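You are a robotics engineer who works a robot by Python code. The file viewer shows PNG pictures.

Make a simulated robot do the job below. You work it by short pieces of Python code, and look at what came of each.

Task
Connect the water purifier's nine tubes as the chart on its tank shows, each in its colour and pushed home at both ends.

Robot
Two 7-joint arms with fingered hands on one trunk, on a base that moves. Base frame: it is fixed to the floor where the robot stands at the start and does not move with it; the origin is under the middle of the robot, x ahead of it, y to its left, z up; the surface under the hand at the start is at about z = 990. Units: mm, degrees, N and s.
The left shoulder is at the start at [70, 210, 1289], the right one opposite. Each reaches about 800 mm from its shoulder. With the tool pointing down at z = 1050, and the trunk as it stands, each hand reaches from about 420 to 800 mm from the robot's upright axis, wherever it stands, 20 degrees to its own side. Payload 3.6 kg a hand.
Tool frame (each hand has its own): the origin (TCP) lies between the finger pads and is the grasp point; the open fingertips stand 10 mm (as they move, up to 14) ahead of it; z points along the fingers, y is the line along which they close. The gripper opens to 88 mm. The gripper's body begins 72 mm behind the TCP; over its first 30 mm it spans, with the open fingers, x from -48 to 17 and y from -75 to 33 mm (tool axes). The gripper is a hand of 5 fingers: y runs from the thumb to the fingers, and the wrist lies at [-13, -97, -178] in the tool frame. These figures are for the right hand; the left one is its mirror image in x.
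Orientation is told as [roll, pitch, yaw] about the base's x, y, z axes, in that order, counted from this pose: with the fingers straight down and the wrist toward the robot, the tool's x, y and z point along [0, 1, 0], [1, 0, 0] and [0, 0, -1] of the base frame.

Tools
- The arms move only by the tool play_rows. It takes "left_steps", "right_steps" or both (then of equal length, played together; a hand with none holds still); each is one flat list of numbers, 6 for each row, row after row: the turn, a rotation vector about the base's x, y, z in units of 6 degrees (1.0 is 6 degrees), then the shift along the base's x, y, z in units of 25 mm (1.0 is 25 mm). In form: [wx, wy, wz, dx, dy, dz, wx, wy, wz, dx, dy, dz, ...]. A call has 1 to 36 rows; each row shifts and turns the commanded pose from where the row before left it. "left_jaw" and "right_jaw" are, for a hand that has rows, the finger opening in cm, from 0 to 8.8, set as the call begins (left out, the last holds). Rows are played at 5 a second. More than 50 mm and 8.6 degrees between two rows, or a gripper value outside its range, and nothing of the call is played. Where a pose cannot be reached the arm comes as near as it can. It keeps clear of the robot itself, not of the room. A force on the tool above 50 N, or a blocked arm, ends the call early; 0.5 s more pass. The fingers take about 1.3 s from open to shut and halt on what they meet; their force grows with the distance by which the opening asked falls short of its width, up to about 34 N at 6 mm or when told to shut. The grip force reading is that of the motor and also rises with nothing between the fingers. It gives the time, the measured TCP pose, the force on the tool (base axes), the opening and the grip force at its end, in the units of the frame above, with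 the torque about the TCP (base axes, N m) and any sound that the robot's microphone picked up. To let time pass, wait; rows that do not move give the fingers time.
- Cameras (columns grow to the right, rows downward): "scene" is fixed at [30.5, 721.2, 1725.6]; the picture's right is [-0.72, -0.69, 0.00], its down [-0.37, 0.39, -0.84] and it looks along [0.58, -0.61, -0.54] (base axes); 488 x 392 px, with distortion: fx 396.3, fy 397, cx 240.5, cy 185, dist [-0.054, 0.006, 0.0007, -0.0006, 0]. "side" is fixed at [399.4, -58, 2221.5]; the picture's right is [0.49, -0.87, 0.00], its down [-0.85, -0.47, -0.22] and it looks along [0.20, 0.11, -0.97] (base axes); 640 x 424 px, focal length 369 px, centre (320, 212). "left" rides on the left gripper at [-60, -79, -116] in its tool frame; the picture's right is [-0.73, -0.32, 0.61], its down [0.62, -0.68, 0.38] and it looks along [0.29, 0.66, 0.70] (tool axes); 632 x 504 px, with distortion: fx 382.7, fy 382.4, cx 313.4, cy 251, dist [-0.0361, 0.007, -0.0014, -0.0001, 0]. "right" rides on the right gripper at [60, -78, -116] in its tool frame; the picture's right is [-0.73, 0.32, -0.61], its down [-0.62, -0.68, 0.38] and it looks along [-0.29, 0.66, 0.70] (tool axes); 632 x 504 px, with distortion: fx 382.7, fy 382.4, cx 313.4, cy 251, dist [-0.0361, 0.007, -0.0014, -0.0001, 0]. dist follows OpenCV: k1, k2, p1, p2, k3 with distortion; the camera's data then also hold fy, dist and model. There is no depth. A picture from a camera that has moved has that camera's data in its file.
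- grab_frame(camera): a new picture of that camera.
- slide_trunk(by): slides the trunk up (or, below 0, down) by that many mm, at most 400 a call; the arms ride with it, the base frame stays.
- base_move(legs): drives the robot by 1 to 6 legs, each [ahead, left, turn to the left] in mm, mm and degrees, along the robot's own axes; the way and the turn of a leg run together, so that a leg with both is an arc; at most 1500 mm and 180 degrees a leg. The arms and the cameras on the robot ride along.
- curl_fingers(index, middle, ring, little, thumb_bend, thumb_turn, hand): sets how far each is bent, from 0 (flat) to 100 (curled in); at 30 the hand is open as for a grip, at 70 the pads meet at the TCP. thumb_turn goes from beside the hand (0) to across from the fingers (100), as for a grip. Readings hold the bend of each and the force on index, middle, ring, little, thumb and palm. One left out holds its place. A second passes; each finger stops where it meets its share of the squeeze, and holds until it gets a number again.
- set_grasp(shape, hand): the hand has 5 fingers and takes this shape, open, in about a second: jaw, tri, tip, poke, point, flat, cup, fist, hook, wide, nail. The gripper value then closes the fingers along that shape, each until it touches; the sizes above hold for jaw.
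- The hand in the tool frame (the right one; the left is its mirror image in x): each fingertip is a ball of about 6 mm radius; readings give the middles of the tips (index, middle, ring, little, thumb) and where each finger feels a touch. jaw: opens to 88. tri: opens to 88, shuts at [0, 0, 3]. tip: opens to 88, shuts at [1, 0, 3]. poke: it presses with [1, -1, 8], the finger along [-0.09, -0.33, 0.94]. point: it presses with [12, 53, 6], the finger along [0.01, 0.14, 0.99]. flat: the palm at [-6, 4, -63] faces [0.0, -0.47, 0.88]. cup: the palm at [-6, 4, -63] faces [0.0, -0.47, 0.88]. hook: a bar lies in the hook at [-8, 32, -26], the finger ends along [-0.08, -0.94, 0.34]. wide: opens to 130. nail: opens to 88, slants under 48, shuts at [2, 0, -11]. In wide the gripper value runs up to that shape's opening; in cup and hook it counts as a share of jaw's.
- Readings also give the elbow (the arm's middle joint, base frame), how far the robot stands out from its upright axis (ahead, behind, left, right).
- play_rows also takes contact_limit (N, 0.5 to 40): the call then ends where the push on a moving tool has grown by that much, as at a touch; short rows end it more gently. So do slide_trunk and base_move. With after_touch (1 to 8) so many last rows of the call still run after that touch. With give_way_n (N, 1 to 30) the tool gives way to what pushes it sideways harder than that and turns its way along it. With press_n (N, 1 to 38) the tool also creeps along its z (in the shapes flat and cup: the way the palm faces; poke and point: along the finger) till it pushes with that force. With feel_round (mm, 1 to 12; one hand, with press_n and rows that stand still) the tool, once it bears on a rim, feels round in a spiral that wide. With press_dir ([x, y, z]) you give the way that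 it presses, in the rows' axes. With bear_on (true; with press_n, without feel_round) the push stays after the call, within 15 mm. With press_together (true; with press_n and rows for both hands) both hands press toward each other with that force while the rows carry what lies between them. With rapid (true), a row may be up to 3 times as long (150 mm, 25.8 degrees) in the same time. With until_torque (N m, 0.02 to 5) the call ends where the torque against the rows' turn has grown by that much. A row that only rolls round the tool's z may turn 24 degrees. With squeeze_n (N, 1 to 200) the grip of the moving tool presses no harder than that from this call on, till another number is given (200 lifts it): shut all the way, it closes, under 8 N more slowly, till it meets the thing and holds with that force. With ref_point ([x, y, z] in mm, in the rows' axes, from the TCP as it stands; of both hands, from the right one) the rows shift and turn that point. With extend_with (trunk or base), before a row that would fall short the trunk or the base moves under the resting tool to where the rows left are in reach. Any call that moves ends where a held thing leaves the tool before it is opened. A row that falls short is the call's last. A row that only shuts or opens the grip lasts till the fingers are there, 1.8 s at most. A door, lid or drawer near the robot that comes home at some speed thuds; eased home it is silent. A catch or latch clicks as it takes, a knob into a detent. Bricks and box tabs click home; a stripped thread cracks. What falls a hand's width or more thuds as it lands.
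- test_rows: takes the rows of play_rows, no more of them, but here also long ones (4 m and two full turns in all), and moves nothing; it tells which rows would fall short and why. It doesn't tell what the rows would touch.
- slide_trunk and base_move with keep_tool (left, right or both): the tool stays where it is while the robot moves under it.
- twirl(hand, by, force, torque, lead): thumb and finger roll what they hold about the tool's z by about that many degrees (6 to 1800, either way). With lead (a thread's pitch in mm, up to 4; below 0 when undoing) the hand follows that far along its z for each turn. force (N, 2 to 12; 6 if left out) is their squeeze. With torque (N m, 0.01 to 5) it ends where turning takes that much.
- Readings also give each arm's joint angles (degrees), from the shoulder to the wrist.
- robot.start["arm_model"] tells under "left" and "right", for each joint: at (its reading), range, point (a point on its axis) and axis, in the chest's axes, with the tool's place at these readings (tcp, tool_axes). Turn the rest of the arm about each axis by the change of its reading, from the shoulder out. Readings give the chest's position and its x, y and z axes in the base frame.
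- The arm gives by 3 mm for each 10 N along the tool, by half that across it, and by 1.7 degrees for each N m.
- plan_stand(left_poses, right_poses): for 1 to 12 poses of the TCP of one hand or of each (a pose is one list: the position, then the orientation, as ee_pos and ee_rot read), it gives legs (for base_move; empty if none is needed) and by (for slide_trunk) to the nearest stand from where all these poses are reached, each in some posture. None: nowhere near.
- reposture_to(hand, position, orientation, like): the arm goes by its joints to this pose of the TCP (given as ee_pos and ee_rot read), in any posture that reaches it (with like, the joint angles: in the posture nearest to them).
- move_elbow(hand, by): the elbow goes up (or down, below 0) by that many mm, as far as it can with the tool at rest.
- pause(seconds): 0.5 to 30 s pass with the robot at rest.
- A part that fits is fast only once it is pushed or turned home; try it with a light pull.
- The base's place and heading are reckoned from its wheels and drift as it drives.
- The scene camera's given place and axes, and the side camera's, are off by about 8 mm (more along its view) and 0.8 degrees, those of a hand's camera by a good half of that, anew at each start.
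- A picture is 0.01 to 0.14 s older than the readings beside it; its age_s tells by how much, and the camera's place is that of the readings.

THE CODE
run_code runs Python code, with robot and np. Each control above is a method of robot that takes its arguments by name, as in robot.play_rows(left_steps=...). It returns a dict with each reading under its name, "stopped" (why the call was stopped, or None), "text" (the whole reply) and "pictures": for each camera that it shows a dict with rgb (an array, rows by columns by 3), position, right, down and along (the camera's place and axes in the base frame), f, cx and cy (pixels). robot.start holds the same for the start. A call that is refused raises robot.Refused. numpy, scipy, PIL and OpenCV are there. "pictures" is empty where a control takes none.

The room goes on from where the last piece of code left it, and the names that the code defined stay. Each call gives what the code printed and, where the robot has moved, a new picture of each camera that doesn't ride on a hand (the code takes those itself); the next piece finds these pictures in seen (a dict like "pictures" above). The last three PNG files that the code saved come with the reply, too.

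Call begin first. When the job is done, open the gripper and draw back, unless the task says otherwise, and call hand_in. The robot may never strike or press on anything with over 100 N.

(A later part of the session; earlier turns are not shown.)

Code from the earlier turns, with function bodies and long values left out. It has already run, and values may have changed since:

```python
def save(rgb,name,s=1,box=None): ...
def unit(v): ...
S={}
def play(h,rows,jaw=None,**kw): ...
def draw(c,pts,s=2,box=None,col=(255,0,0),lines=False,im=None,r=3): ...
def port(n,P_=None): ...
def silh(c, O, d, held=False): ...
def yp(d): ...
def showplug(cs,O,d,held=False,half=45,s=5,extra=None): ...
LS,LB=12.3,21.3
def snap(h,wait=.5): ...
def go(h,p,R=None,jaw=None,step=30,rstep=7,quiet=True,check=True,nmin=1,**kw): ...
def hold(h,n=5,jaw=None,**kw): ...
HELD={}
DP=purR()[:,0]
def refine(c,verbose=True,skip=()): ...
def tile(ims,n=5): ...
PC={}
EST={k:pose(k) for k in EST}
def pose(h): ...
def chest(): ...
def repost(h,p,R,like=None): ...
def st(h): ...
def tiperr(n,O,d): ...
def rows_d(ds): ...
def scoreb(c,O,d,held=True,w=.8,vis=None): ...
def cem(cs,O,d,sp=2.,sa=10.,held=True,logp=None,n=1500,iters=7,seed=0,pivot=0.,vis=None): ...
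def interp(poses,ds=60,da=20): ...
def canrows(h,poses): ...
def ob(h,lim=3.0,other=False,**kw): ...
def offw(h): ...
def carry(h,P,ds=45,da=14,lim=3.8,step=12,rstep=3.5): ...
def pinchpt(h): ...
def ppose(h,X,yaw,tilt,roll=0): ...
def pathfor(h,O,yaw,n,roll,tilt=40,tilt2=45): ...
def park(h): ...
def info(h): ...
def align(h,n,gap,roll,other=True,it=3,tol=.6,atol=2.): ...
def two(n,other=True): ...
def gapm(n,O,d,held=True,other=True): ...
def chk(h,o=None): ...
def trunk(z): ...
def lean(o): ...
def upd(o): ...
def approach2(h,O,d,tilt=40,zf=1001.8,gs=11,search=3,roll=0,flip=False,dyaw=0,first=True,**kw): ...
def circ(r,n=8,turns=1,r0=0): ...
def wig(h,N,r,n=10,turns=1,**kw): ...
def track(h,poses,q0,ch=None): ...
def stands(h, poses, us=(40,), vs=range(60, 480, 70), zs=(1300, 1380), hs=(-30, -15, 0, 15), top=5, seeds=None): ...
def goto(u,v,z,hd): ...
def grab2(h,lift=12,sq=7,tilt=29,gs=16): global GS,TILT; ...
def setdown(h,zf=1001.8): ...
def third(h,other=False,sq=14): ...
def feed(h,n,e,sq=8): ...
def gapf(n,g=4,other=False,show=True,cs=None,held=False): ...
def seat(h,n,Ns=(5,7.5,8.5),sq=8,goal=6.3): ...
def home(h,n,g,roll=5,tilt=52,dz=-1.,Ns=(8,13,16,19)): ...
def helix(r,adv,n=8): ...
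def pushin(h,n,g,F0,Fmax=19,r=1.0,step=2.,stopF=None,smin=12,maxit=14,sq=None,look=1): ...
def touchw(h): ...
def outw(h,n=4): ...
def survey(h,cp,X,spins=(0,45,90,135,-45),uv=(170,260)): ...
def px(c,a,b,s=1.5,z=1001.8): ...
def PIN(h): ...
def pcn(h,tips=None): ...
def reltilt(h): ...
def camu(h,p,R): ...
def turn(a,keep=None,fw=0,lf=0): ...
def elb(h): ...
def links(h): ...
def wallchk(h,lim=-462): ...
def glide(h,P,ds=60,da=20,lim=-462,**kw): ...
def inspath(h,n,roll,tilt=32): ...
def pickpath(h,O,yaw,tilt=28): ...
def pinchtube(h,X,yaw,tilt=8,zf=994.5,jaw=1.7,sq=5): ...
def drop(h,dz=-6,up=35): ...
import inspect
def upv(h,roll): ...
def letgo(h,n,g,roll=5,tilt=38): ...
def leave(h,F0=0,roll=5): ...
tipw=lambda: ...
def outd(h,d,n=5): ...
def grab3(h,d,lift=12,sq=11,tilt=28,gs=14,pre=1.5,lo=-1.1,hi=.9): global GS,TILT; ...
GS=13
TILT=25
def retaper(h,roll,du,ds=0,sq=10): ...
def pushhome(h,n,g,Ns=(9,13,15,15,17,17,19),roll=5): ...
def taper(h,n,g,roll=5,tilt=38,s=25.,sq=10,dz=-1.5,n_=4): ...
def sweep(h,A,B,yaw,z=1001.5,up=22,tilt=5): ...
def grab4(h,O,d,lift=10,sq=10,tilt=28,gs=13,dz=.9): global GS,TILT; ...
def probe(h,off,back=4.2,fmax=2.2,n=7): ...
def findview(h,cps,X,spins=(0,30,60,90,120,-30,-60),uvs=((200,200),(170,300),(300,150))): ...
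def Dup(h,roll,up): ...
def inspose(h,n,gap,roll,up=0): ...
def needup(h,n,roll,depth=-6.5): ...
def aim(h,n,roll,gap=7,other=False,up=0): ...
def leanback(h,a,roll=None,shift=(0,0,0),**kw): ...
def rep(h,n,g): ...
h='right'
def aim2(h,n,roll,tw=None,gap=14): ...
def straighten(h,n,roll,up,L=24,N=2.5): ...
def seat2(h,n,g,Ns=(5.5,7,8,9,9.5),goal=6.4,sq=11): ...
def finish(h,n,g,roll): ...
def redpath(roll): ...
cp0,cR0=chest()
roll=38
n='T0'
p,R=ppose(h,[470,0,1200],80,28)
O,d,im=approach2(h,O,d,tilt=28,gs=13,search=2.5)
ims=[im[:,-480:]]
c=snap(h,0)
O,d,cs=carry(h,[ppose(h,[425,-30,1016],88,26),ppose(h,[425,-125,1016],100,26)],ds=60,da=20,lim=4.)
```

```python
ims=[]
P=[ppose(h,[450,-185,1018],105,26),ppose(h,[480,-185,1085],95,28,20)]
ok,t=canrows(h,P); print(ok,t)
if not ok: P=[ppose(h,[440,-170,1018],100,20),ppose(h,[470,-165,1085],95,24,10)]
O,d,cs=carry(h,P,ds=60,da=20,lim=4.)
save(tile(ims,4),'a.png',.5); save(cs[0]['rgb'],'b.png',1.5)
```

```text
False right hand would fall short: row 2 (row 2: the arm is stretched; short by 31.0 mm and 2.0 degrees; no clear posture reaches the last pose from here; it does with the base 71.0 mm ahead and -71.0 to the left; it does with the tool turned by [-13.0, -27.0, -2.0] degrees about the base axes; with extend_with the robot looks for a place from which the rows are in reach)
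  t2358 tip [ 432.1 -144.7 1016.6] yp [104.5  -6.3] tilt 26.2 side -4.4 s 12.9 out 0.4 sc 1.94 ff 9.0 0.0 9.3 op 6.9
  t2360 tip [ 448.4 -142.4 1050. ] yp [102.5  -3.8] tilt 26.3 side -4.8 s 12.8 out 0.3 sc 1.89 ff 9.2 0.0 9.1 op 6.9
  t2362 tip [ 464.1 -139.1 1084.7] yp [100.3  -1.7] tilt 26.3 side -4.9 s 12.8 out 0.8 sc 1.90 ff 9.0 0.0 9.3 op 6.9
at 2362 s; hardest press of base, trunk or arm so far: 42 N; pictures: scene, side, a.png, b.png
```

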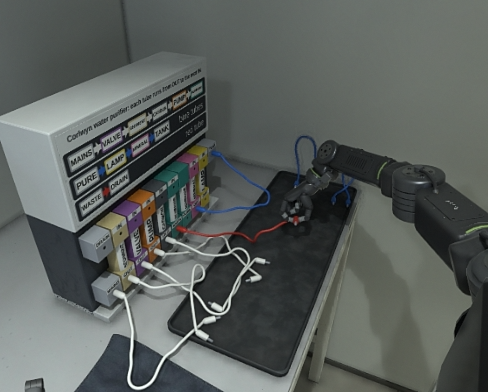

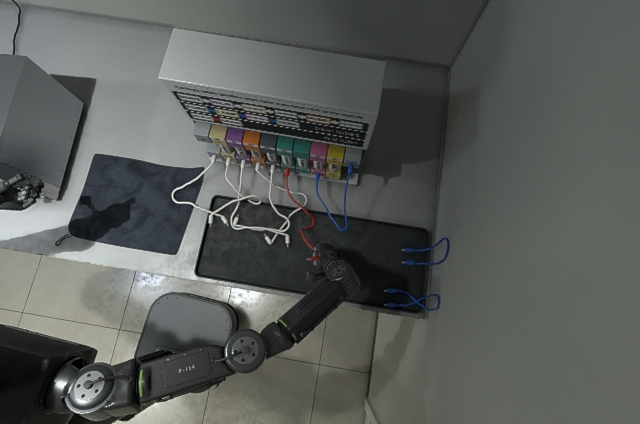

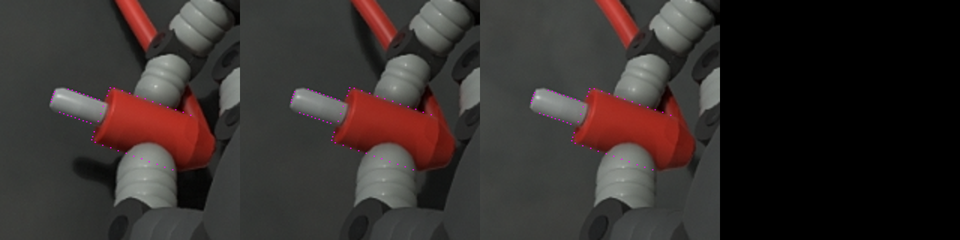

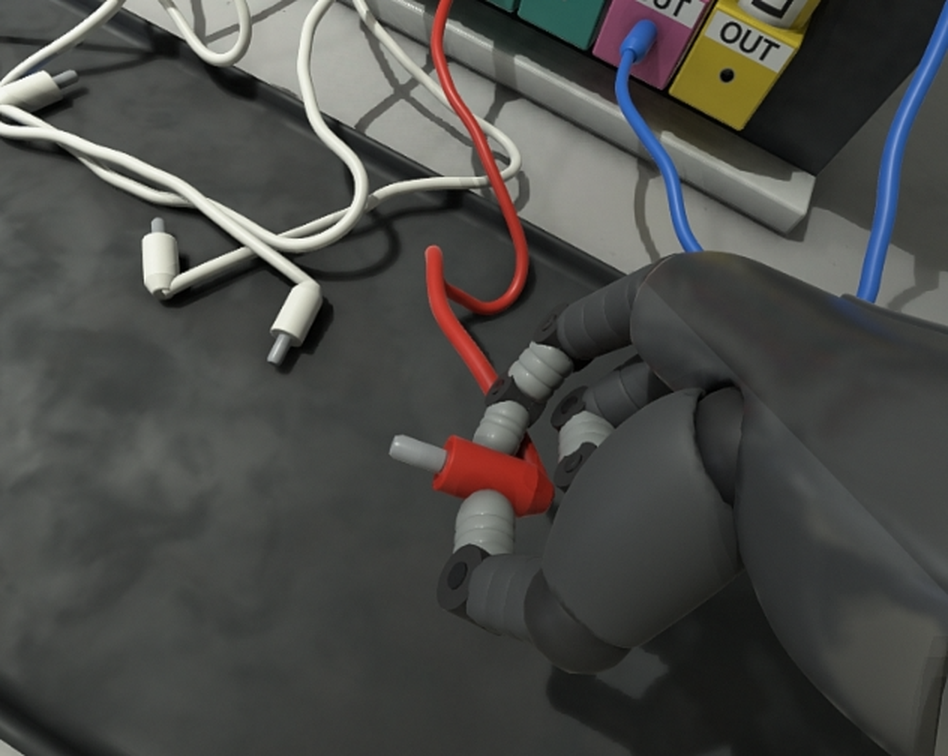

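```python
ims=[]
P=[ppose(h,[530,-80,1180],75,26,28),ppose(h,[590,60,1225],35,26,roll),ppose(h,[660,190,1210],8,26,roll),ppose(h,[688,218,1192],0,26,roll)]
ok,t=canrows(h,P+inspath(h,n,roll,26)); print(ok,t); assert ok
O,d,cs=carry(h,P,ds=60,da=20,lim=4.)
save(tile(ims,4),'a.png',.5); save(cs[0]['rgb'],'b.png',1.5); st(h)
```

```text
True every row is in reach
  t2367 tip [ 486.9 -111.6 1118.2] yp [93.8 -0. ] tilt 26.7 side -5.2 s 12.7 out 0.3 sc 1.95 ff 9.0 0.0 9.1 op 6.9
  t2368 tip [ 509.3  -82.3 1152.3] yp [87.5  4.1] tilt 24.4 side -6.7 s 12.8 out 0.3 sc 1.89 ff 9.0 0.0 9.0 op 6.9
  t2370 tip [ 533.9  -51.6 1183.7] yp [79.2  2.7] tilt 25.7 side -5.0 s 15.4 out 1.1 sc 2.04 ff 9.2 0.1 9.1 op 6.9
  t2372 tip [ 559.    -9.1 1196.3] yp [66.5  2.4] tilt 26.9 side -5.0 s 12.8 out 1.4 sc 2.07 ff 9.2 0.0 9.0 op 6.9
  t2374 tip [ 585.4   34.7 1212.9] yp [53.2  3.4] tilt 26.7 side -5.4 s 12.8 out 1.7 sc 1.88 ff 9.2 0.0 9.0 op 6.9
  t2375 tip [ 609.6   77.5 1226.4] yp [38.   0.7] tilt 27.2 side -2.6 s 12.9 out 1.0 sc 2.00 ff 9.3 0.0 9.0 op 6.9
  t2377 tip [ 634.7  116.1 1227.8] yp [28.2 12.3] tilt 17.6 side -9.5 s 12.5 out 0.4 sc 1.95 ff 9.2 0.1 9.0 op 6.9
  t2380 tip [ 659.1  154.8 1219.8] yp [20.8  6.6] tilt 22.9 side -6.9 s 12.6 out -0.2 sc 2.05 ff 9.3 0.1 9.0 op 6.9
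  t2381 tip [ 684.7  197.6 1213.6] yp [13.1  2.6] tilt 27.0 side -5.9 s 12.5 out 0.1 sc 2.05 ff 9.4 0.1 8.9 op 6.9
  t2383 tip [ 714.1  220.3 1195.4] yp [4.9 2.9] tilt 27.0 side -5.5 s 12.6 out 0.1 sc 2.10 ff 9.3 0.0 9.1 op 6.9
right p [ 691.13  224.12 1182.9 ] q [ 91.  36. -94.  76.  77. -72. 145.] elb [ 346.   59. 1382.] F [-0.57  0.2  -1.1 ] open 6.9 grip 10.3
at 2383 s; hardest press of base, trunk or arm so far: 42 N; pictures: scene, side, a.png, b.png
```

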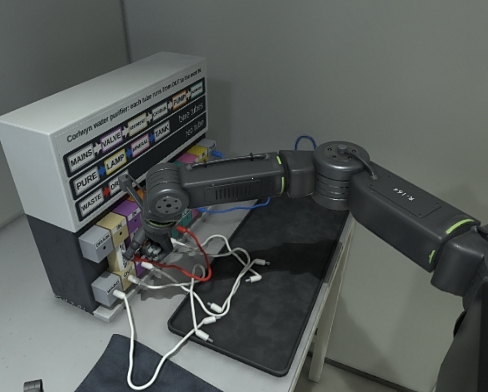

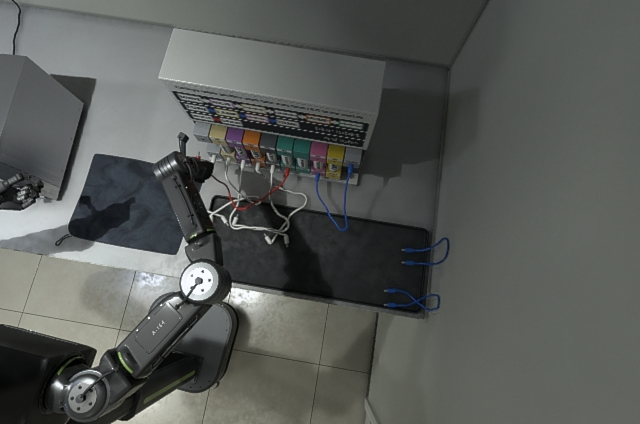

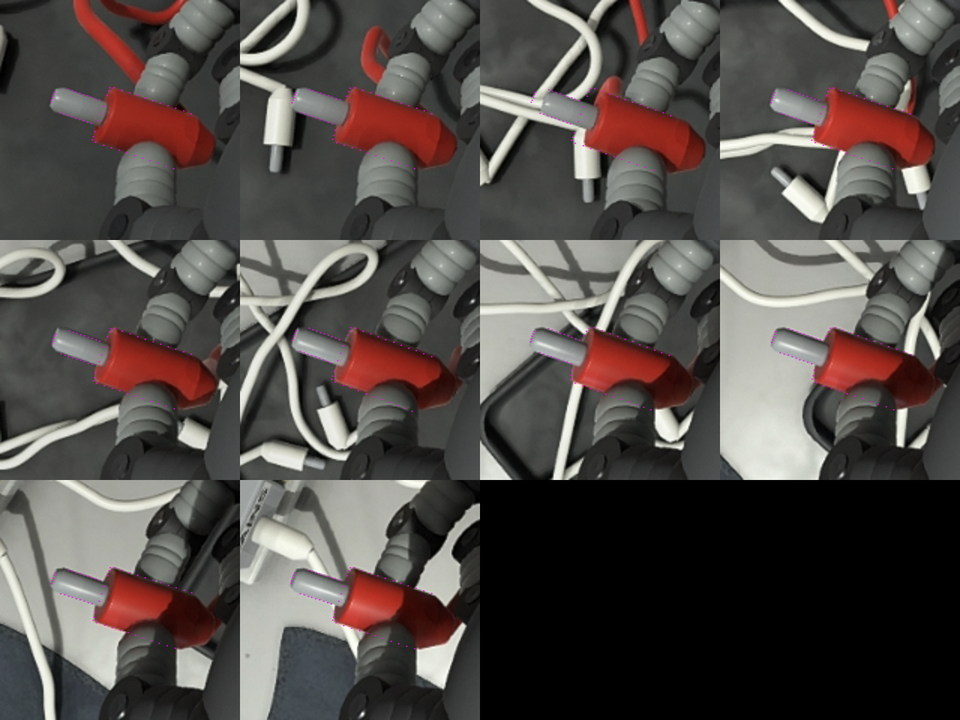

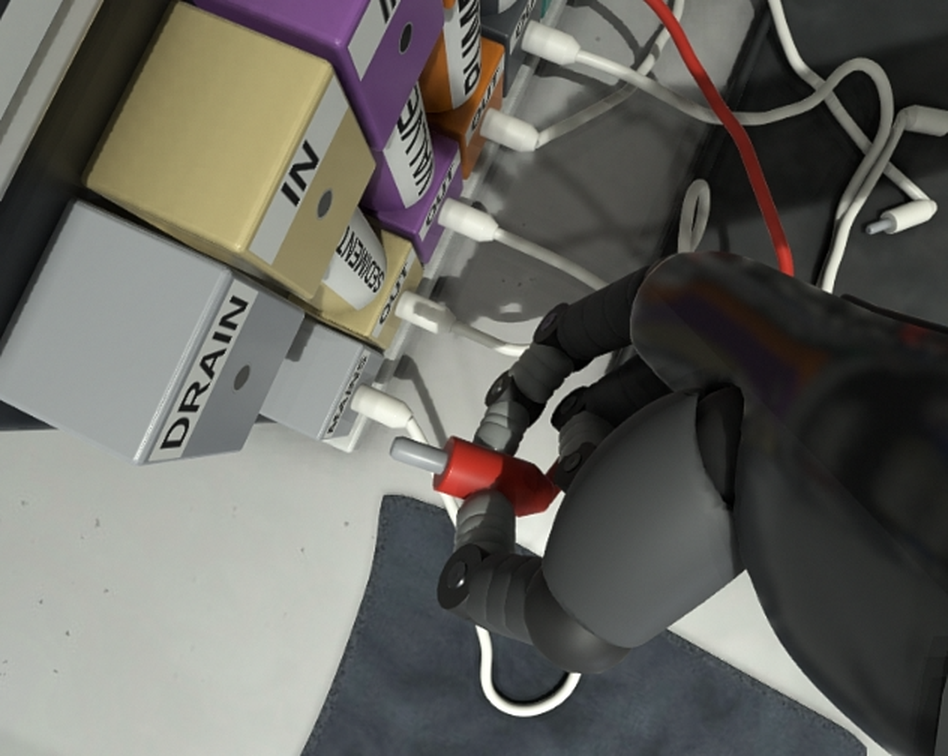

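```python
ims=[]
up=aim2(h,n,roll,tw=30)
adv=feed(h,n,np.array([-7,0,0]),sq=10); print('adv',adv,camu(h,*pose(h)))
c=snap(h,0); save(c['rgb'],'b.png',3,box=(180,220,420,400)); info(h); g=rep(h,n,10.5); save(tile(ims,4),'a.png',.6)
```

```text
t2385 tip [ 737.6  221.1 1186.4] yp [-3.3 -4.1] tilt 32.2 side -1.6 s 12.3 out 0.9 sc 2.18 ff 9.3 0.1 9.0 op 6.9
  t2386 tip [ 742.5  220.2 1190.2] yp [-1.3 -0.6] tilt 32.3 side -1.3 s 12.4 out 1.1 sc 2.14 ff 9.3 0.0 9.0 op 6.9
  t2386 tip [ 742.5  220.1 1190.2] yp [-1.4 -0.7] tilt 32.3 side -1.2 s 12.4 out 1.2 sc 2.11 ff 9.3 0.0 9.1 op 6.9
  aim [-15.   -0.5  -0.4] up -0.5 side -0.4 cam u -44.4
   adv -0.6 [-0.2  0.1 -0.3]
   adv 0.8 [-1.   0.  -0.2]
   adv 2.2 [-2.6  0.1 -0.5]
adv 2.1999999999999997 -26.571076261242776
   bend [74.0, 100.0] [50.0, 100.0] I [5.8, 7.6, -10.4] M [-7.4, -2.9, -49.1] T [-0.3, -11.8, -12.0] ff [10.1, 0.1, 10.1] touch [[4.5, 5.1, -10.5], [0.8, -7.6, -11.2]]
   gap 9.8 [2.5 0.7] sc 2.10 s 12.5 ff 10.1 10.1
     pinch [-22.3   0.    0.9] F [-2.5 -0.1 -0.8] dff 0.0 cam -27
at 2393 s; hardest press of base, trunk or arm so far: 42 N; pictures: scene, side, b.png, a.png
```

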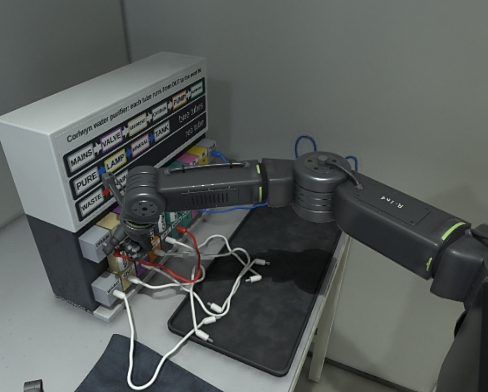

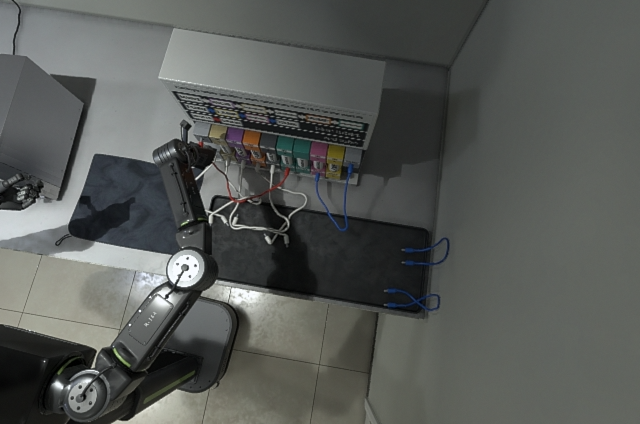

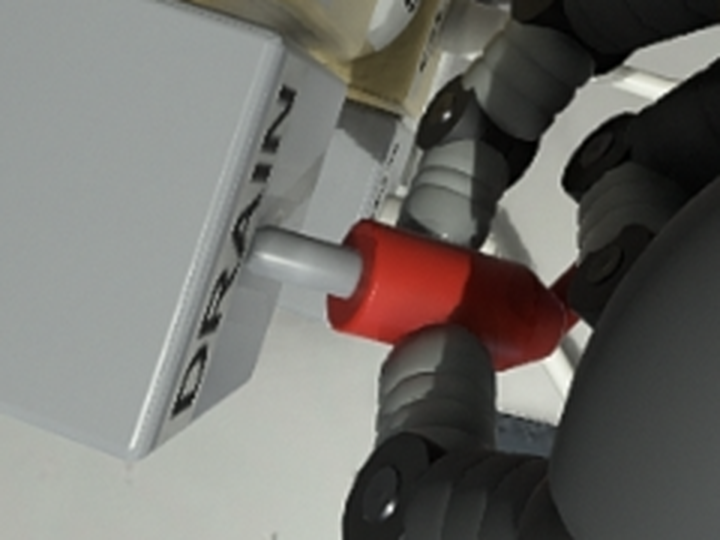

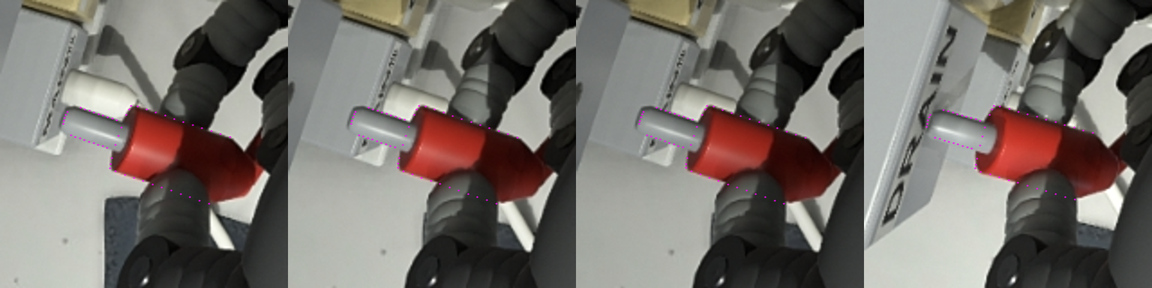

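```python
SIDE={}
def meas(h,other=False,skip=(),sp=1.5,sa=8,n=700,verbose=True,wait=0):
    s=1 if h=='right' else -1; oh='left' if h=='right' else 'right'
    c=snap(h,wait); refine(c,False,skip); cs=[c]
    if other:
        co=snap(oh,0); refine(co,False,skip); cs.append(co)
    p,R=c['tp'],c['tR']; pc,ny=pcn(h); PC[h]=pc; new=h not in HELD
    if new:
        t=np.radians(TILT); dt=np.array([s*np.cos(t),0,np.sin(t)]); dt=unit(dt-ny*(dt@ny)); HELD[h]=(pc+GS*dt,dt); SIDE.pop(h,None)
    Ot,dt=HELD[h]
    def logp(O,D):
        Ot=(O-p)@R; Dt=D@R; g=Ot-((Ot-pc)*Dt).sum(1)[:,None]*Dt-pc
        sd=-.03*((np.degrees(np.arcsin(Dt[:,1]))-SIDE[h])/2.)**2 if h in SIDE else -.01*((Dt@ny)/.15)**2
        return (-.02*((g@ny)/.8)**2+sd)/len(cs)
    O,d,sb=cem(cs,p+R@Ot,R@dt,sp,sa,logp=logp,n=n,pivot=8)
    if sb<1.25:
        O2,d2,sb2=cem(cs,p+R@(pc+GS*dt),R@dt,2.5,16,logp=logp,n=1800,pivot=GS,iters=9)
        if sb2>sb: O,d,sb=O2,d2,sb2
    Ot=R.T@(O-p); dt=R.T@d; HELD[h]=(Ot,dt); S['score']=sb; f=S[h+'_finger forces']
    if new: SIDE[h]=np.degrees(np.arcsin(dt[1]))
    if verbose: print('  t%.0f tip'%S['time'],np.round(O+LS*d,1),'yp',np.round(yp(d),1),'tilt %.1f side %.1f s %.1f out %.1f sc %.2f'%(np.degrees(np.arctan2(dt[2],s*dt[0])),np.degrees(np.arcsin(dt[1])),(Ot-pc)@dt,offw(h),sb),'ff',f[0],f[1],f[4],'op',S[h+'_opening'])
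    return O,d,cs
SIDE[h]=-4.5; ims=[]
play(h,rows_d([-DP*3]*4)+[[0]*6]*2); O,d,cs=ob(h,6,sa=10,n=1500)
up=aim2(h,n,roll,tw=30)
adv=feed(h,n,np.array([-7,0,0]),sq=10); print('adv',adv,camu(h,*pose(h)))
c=snap(h,0); save(c['rgb'],'b.png',3,box=(180,220,420,400)); info(h); g=rep(h,n,10.5); save(tile(ims,4),'a.png',.6)
```

```text
t2394 tip [ 750.   221.  1193.1] yp [-1.2  4.2] tilt 28.6 side -4.4 s 12.8 out 0.4 sc 2.22 ff 10.6 0.1 10.5 op 6.2
  t2396 tip [ 737.9  220.4 1190.4] yp [-1.9  1.9] tilt 28.6 side -5.1 s 12.2 out 0.8 sc 2.18 ff 10.3 0.1 10.3 op 6.1
  t2397 tip [ 744.8  221.5 1191.2] yp [-1.  -0.7] tilt 30.8 side -5.0 s 12.8 out -0.4 sc 2.18 ff 10.6 0.0 10.4 op 5.8
  t2398 tip [ 745.4  219.4 1192.1] yp [-5.1  4. ] tilt 24.6 side -4.6 s 12.3 out 0.9 sc 2.24 ff 11.5 0.1 11.3 op 6.5
  aim [-12.4  -0.1   1.1] up 5.4 side -0.5 cam u -36.0
   adv -0.6 [ 0.  -0.1 -0.1]
   adv 0.8 [-0.1 -0.1 -0. ]
   adv 2.2 [-1.1  0.  -0.1]
   adv 3.6 [-2.4  0.1  0.1]
adv 3.5999999999999996 -21.108621505979517
   bend [74.0, 100.0] [50.0, 100.0] I [8.9, 6.8, -10.5] M [-7.4, -2.9, -49.1] T [3.6, -13.3, -12.7] ff [11.7, 0.1, 11.4] touch [[8.2, 3.4, -10.0], [4.8, -9.1, -10.8]]
   gap 10.0 [-3.3 -2.5] sc 2.15 s 11.8 ff 11.7 11.4
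     pinch [-21.8   0.4   1.7] F [-2.3 -0.1 -0.3] dff 0.3 cam -21
at 2405 s; hardest press of base, trunk or arm so far: 42 N; pictures: scene, side, b.png, a.png
```

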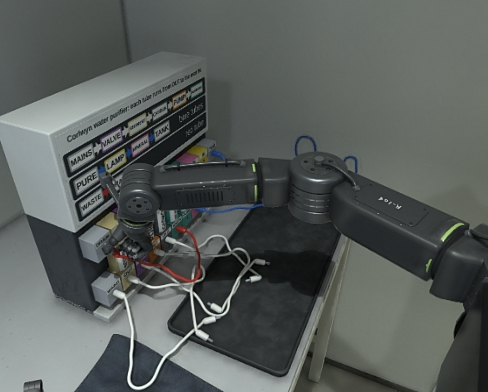

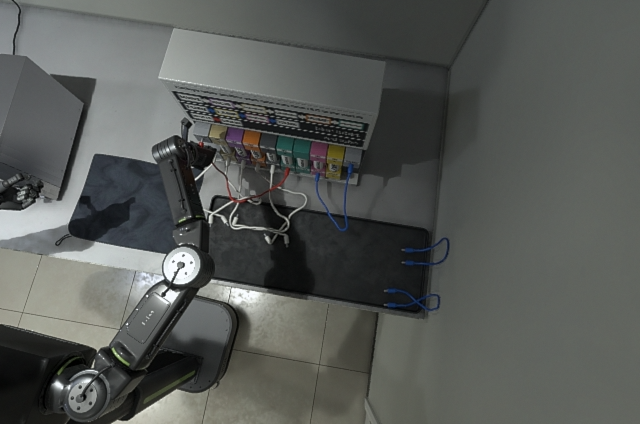

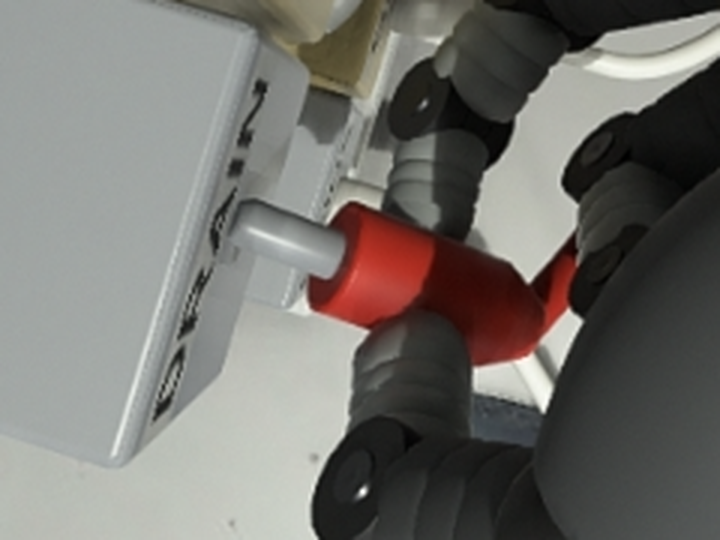

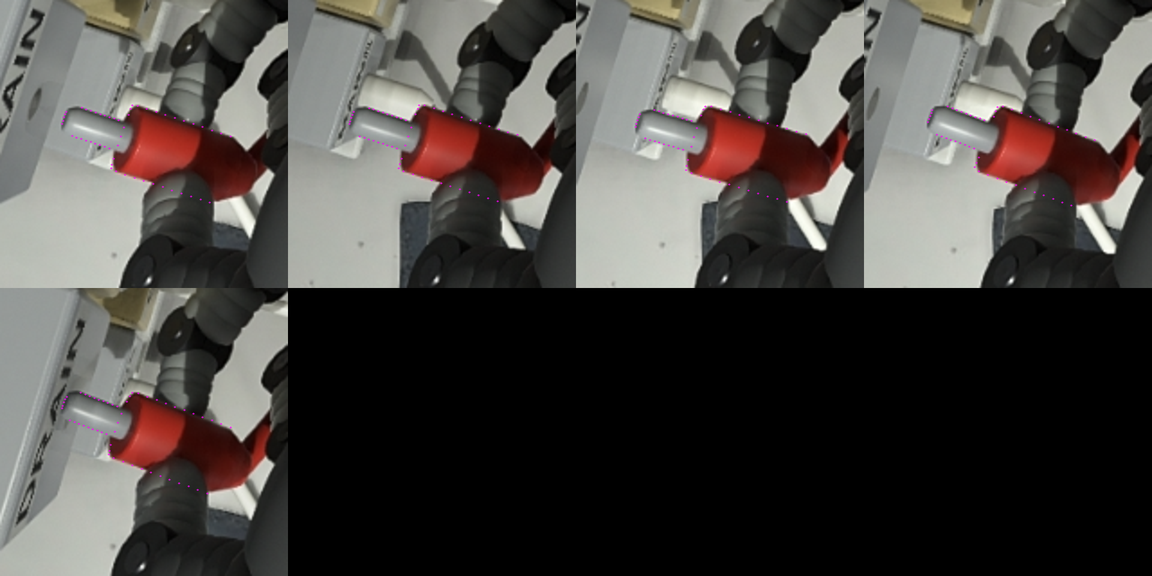

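```python
play(h,rows_d([-DP*3]*4)+[[0]*6]*2)
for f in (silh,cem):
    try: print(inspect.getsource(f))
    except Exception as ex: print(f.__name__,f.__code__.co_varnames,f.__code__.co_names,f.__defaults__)
import types
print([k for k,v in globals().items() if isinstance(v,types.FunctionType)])
c=snap(h,0); save(c['rgb'],'b.png',4,box=(220,250,400,380)); info(h)
```

```text
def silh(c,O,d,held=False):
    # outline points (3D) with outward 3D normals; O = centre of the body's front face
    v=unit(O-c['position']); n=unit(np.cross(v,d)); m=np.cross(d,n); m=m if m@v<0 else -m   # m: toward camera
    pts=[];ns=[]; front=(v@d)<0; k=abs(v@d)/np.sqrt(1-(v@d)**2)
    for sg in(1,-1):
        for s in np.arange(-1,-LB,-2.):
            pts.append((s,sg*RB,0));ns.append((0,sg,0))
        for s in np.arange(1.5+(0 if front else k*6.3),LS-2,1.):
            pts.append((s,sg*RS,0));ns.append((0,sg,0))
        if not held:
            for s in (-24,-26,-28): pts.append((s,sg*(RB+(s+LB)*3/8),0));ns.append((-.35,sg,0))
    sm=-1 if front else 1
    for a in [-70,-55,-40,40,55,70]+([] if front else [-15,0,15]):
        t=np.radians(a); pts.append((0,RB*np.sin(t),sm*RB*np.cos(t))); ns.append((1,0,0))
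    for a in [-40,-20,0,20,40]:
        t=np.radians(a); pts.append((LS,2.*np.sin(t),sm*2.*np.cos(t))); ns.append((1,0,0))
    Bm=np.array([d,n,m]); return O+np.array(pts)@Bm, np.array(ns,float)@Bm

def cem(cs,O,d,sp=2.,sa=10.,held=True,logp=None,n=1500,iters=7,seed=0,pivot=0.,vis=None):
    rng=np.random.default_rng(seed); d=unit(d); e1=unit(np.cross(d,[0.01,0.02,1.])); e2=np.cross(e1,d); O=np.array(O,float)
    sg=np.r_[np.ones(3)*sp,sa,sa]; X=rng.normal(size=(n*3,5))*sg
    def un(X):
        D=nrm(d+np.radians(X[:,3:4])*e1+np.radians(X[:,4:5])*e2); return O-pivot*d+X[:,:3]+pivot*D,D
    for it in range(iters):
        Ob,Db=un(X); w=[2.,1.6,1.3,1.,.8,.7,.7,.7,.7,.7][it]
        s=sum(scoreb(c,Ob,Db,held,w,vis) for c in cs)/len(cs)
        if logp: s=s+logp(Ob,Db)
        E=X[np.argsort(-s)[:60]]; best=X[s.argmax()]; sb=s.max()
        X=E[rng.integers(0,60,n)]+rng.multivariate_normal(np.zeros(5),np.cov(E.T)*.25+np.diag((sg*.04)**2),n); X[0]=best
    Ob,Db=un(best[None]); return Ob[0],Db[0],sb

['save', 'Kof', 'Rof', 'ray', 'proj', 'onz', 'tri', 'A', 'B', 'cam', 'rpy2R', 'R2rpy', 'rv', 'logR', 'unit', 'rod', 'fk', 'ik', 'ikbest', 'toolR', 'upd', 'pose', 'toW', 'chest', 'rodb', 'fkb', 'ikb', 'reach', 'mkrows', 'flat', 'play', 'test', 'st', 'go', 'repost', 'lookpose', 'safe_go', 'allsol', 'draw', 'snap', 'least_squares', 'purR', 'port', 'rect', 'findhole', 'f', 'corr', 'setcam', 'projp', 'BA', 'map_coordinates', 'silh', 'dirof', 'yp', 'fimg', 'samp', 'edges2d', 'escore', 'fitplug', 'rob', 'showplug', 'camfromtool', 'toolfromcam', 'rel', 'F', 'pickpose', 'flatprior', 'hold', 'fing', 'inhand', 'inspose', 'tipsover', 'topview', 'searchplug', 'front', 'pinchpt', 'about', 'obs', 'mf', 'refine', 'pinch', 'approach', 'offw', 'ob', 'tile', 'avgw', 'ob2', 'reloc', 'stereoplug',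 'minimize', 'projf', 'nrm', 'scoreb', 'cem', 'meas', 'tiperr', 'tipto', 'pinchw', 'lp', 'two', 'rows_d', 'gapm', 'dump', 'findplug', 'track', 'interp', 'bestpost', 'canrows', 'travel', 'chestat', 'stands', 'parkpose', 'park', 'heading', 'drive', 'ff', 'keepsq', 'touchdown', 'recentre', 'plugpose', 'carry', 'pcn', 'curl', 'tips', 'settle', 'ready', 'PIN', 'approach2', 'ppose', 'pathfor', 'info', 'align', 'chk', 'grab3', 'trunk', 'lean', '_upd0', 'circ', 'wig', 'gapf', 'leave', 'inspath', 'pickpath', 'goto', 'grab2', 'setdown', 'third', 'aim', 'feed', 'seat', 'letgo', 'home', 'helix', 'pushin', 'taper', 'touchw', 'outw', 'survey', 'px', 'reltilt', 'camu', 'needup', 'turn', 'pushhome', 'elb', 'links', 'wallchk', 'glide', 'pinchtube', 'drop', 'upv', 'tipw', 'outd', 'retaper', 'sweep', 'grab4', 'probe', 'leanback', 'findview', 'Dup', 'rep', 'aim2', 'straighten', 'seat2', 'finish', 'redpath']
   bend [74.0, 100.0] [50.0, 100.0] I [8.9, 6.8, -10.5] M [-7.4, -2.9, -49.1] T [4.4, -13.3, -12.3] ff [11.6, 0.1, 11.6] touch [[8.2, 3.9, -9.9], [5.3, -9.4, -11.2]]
at 2407 s; hardest press of base, trunk or arm so far: 42 N; pictures: scene, side, b.png
```

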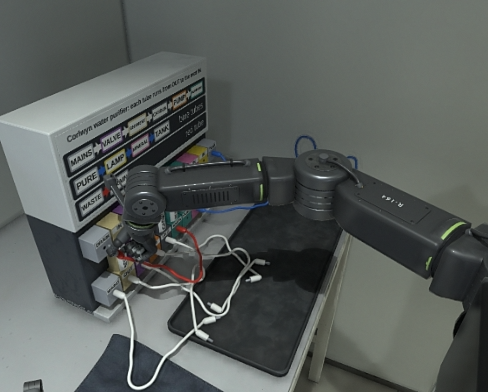

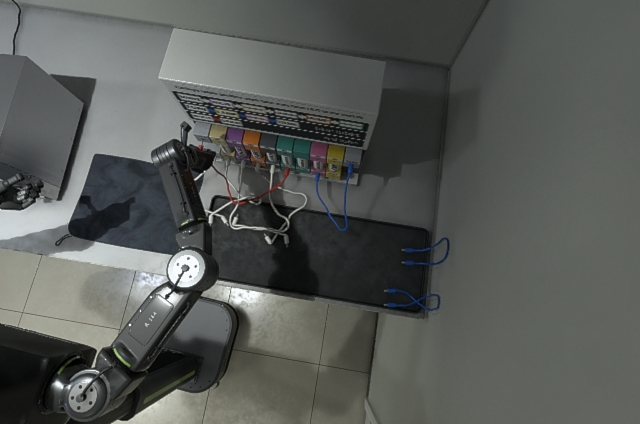

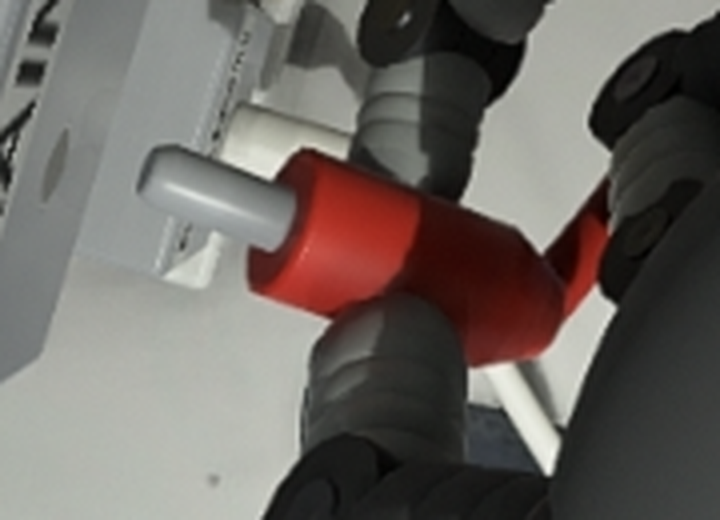

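```python
src=inspect.getsource(scoreb)
add='''    for y in (-2.,-1.,0.,1.,2.):
        P_.append([0*one,y*one,np.where(vd<0,np.sqrt(RS**2-y*y),np.sqrt(RB**2-y*y))]);N_.append([1,0,0]);Wt.append(1.3)
'''
src=src.replace("    P_=np.array(P_).transpose",add+"    P_=np.array(P_).transpose"); scoreb_old=scoreb; exec(src); SCOREB_SRC=src
SIDE.pop(h,None)
c=snap(h,0); p,R=c['tp'],c['tR']; pc,ny=pcn(h); Ot,dt=HELD[h]; ims=[]
for seed in range(3):
    O,d,sb=cem([c],p+R@Ot,R@dt,2.,14,n=2000,iters=9,pivot=10,seed=seed); dt_=R.T@d; Ot_=R.T@(O-p); g_=Ot_-((Ot_-pc)@dt_)*dt_-pc
    print(np.round(tiperr(n,O,d),1),np.round(yp(d),1),'tilt %.1f side %.1f'%(np.degrees(np.arctan2(dt_[2],dt_[0])),np.degrees(np.arcsin(dt_[1]))),'g',np.round(g_,1),'sc %.2f'%sb,'los %.2f'%(unit(c['position']-O)@d)); ims.append(showplug([c],O,d,True))
save(tile(ims,3),'a.png',.8)
```

```text
[-8.8 -1.5  4.3] [-6.9 21.6] tilt 9.2 side -13.8 g [-0.1  1.9  3.8] sc 2.31 los 0.32
[-8.8 -1.4  4.3] [-6.8 21.4] tilt 9.4 side -13.8 g [-0.2  1.9  3.7] sc 2.31 los 0.31
[-8.8 -1.4  4.3] [-6.8 21.6] tilt 9.3 side -13.9 g [-0.1  2.   3.9] sc 2.31 los 0.32
at 2407 s; hardest press of base, trunk or arm so far: 42 N; pictures: a.png
```

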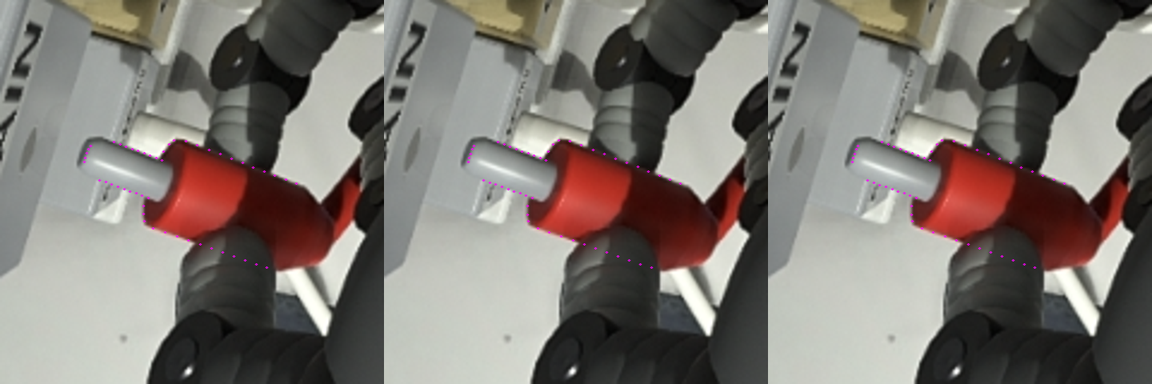

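```python
msrc=inspect.getsource(meas).replace("    if new: SIDE[h]=np.degrees(np.arcsin(dt[1]))\n","").replace("-.01*((Dt@ny)/.15)**2","-.004*((Dt@ny)/.15)**2"); exec(msrc); MEAS_SRC=msrc
SIDE.clear(); HELD[h]=(Ot_,dt_); ims=[]
play(h,rows_d([-DP*4]*3)+[[0]*6]*2); O,d,cs=ob(h,7,sa=6,sp=2,n=1500)
print(canrows(h,[inspose(h,n,20,roll,max(0,22-reltilt(h))),inspose(h,n,-6,roll,max(0,22-reltilt(h)))]))
up=aim2(h,n,roll,tw=22)
c=snap(h,0); save(c['rgb'],'b.png',3,box=(180,220,420,400)); save(tile(ims,4),'a.png',.6); st(h)
```

```text
t2408 tip [ 735.7  218.6 1196.9] yp [-7.  20.5] tilt 10.1 side -13.2 s 10.8 out 1.9 sc 2.23 ff 11.7 0.0 11.6 op 6.6
(True, 'every row is in reach')
  t2410 tip [ 738.5  220.1 1194.9] yp [-8.8  8.2] tilt 11.2 side -12.1 s 11.9 out -0.2 sc 2.10 ff 11.7 0.0 11.4 op 6.6
  t2412 tip [ 742.9  220.7 1189.2] yp [-8.4  8.5] tilt 10.9 side -12.2 s 11.8 out 0.1 sc 2.17 ff 11.7 0.0 11.5 op 6.6
  t2412 tip [ 743.   220.8 1189.6] yp [-8.1  8.3] tilt 11.2 side -12.3 s 11.9 out -0.3 sc 2.15 ff 11.6 0.0 11.5 op 6.6
  aim [-14.6   0.1  -1.2] up 10.7 side -0.1 cam u -12.8
right p [ 725.38  229.64 1175.  ] q [  95.   20. -106.   47.   99.  -74.  136.] elb [ 383.  135. 1400.] F [-0.26 -0.44  0.3 ] open 6.6 grip 9.9
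at 2413 s; hardest press of base, trunk or arm so far: 42 N; pictures: scene, side, b.png, a.png
```

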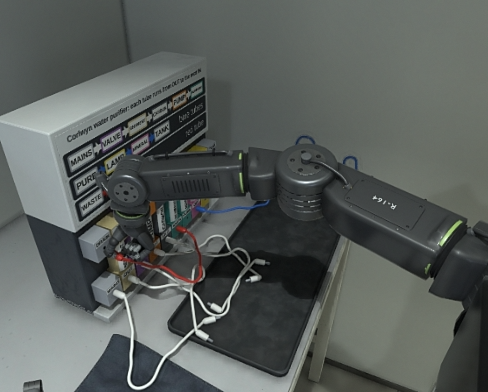

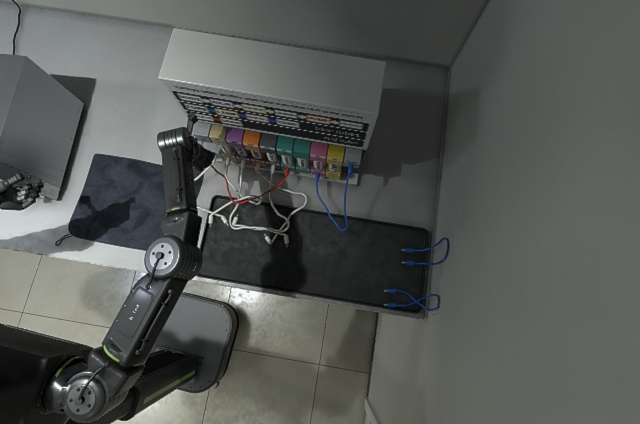

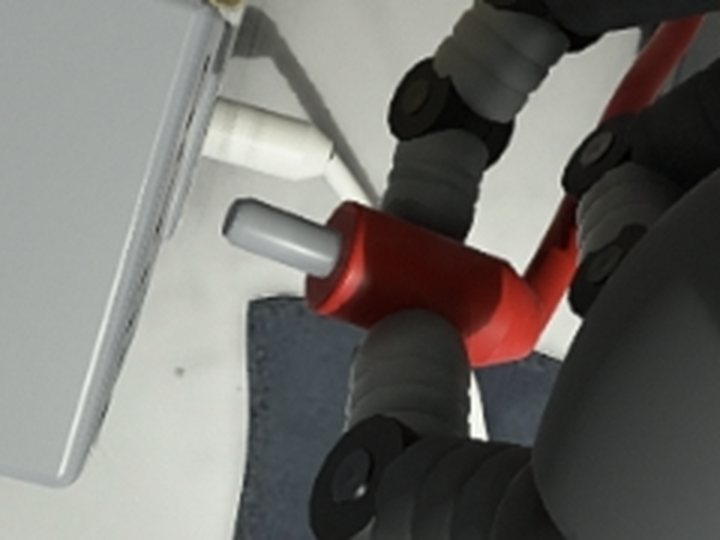

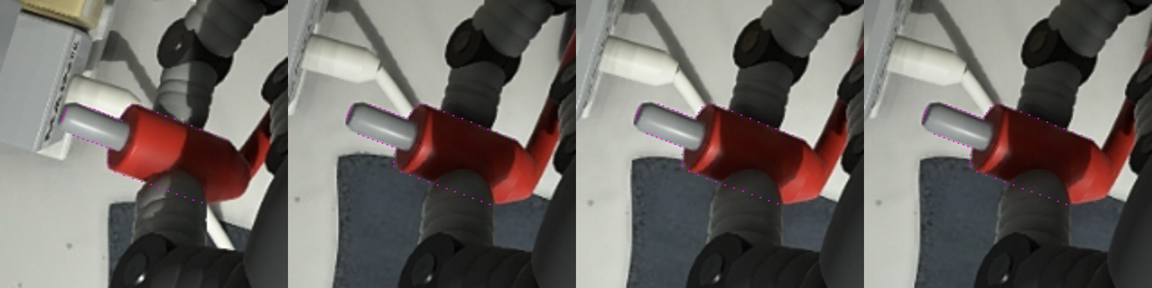

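```python
ims=[]
adv=feed(h,n,np.array([-7,0,0]),sq=10); print('adv',adv,camu(h,*pose(h)))
leanback(h,12); g=rep(h,n,10.5)
c=snap(h,0); save(c['rgb'],'b.png',3,box=(180,220,420,400)); info(h); save(tile(ims,2),'a.png')
```

```text
adv -0.6 [-0.1 -0.1 -0.2]
   adv 0.8 [ 0.3 -0.2  0.2]
   adv 2.2 [-0.7  0.3  0.4]
   adv 3.6 [-1.4  0.8 -0.1]
   adv 5.0 [-3.1  0.1 -0.8]
adv 5.0 4.60370885295397
   gap 12.2 [-6.   1.5] sc 1.70 s 11.7 ff 10.8 10.4
     pinch [-24.    2.9  -6.4] F [-0.5 -0.2 -0.6] dff 0.4 cam -19
   bend [74.0, 100.0] [50.0, 100.0] I [3.0, 8.6, -9.9] M [-7.4, -2.9, -49.1] T [1.1, -11.4, -11.0] ff [10.8, 0.0, 10.4] touch [[3.5, 4.8, -9.6], [0.8, -9.3, -11.3]]
at 2423 s; hardest press of base, trunk or arm so far: 42 N; pictures: scene, side, b.png, a.png
```

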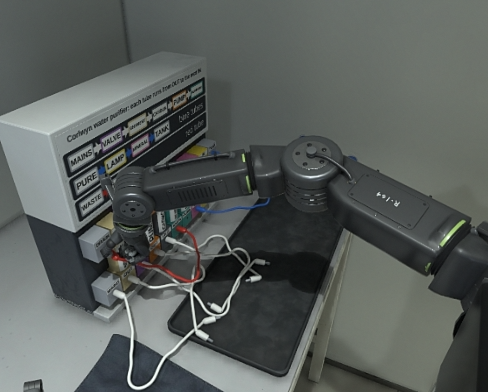

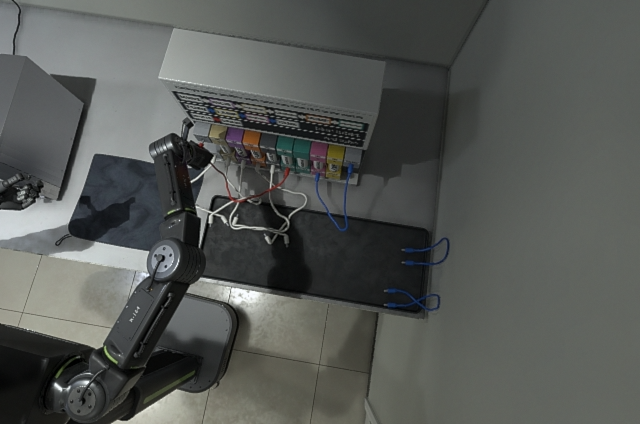

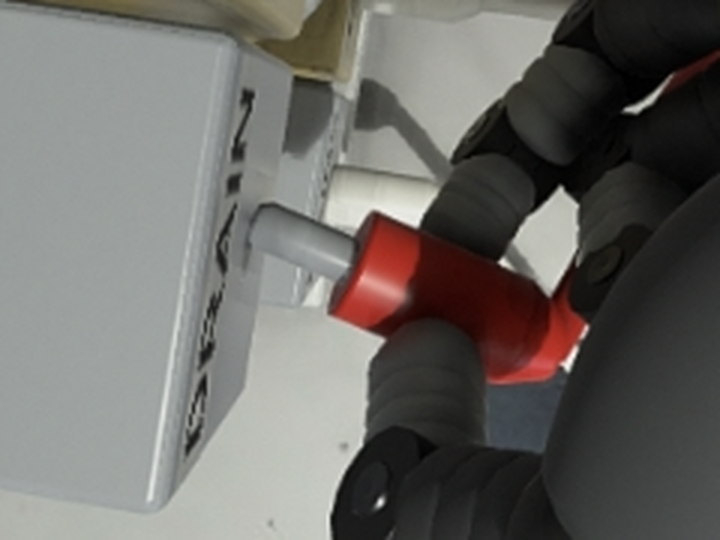

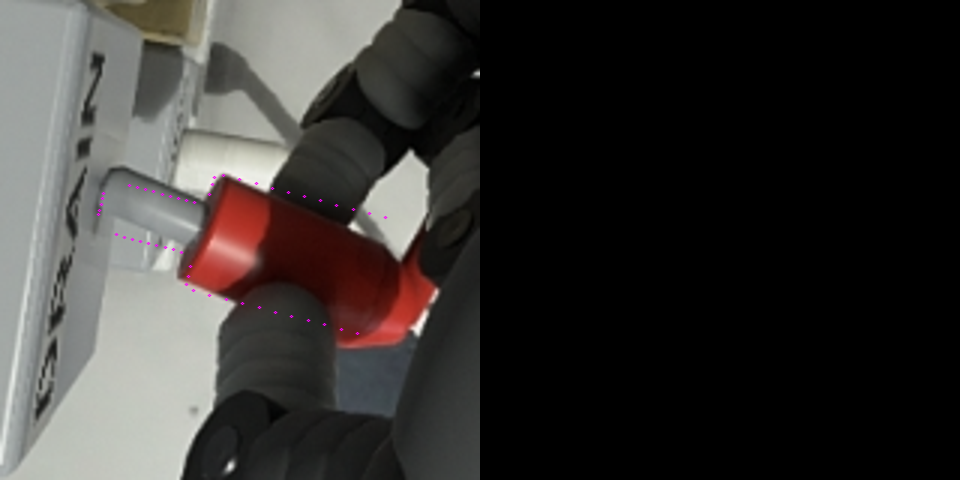

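```python
ims=[]
play(h,rows_d([-DP*4]*4)+[[0]*6]*2)
for k in range(2):
    O,d,cs=ob(h,7,sa=10,sp=2,n=2000); hold(h,1)
c=cs[0]; c2=snap(h,0); refine(c2,True)
print(tiperr(n,O,d),d@upv(h,roll))
save(showplug(cs,O,d,True,extra=np.array([port(n)])),'a.png'); save(draw(c,np.array([port('T0'),port('T1'),port('T2')]),2,(0,0,632,504),(0,255,0),r=2),'b.png')
```

```text
t2425 tip [ 742.5  217.9 1184.6] yp [-15.8   4.1] tilt 21.6 side -3.4 s 12.4 out 1.4 sc 2.16 ff 10.7 0.0 10.4 op 6.3
  t2425 tip [ 742.6  218.  1184.5] yp [-15.6   3.7] tilt 22.0 side -3.3 s 12.5 out 1.4 sc 2.18 ff 10.8 0.0 10.4 op 6.3
refine ['T0', 'T1', 'T2'] [-0.49 -0.51  0.32 -0.01  0.    0.01] res 0.08
[-14.89  -2.6   -6.08] 0.20094310015083347
at 2425 s; hardest press of base, trunk or arm so far: 42 N; pictures: scene, side, a.png, b.png
```

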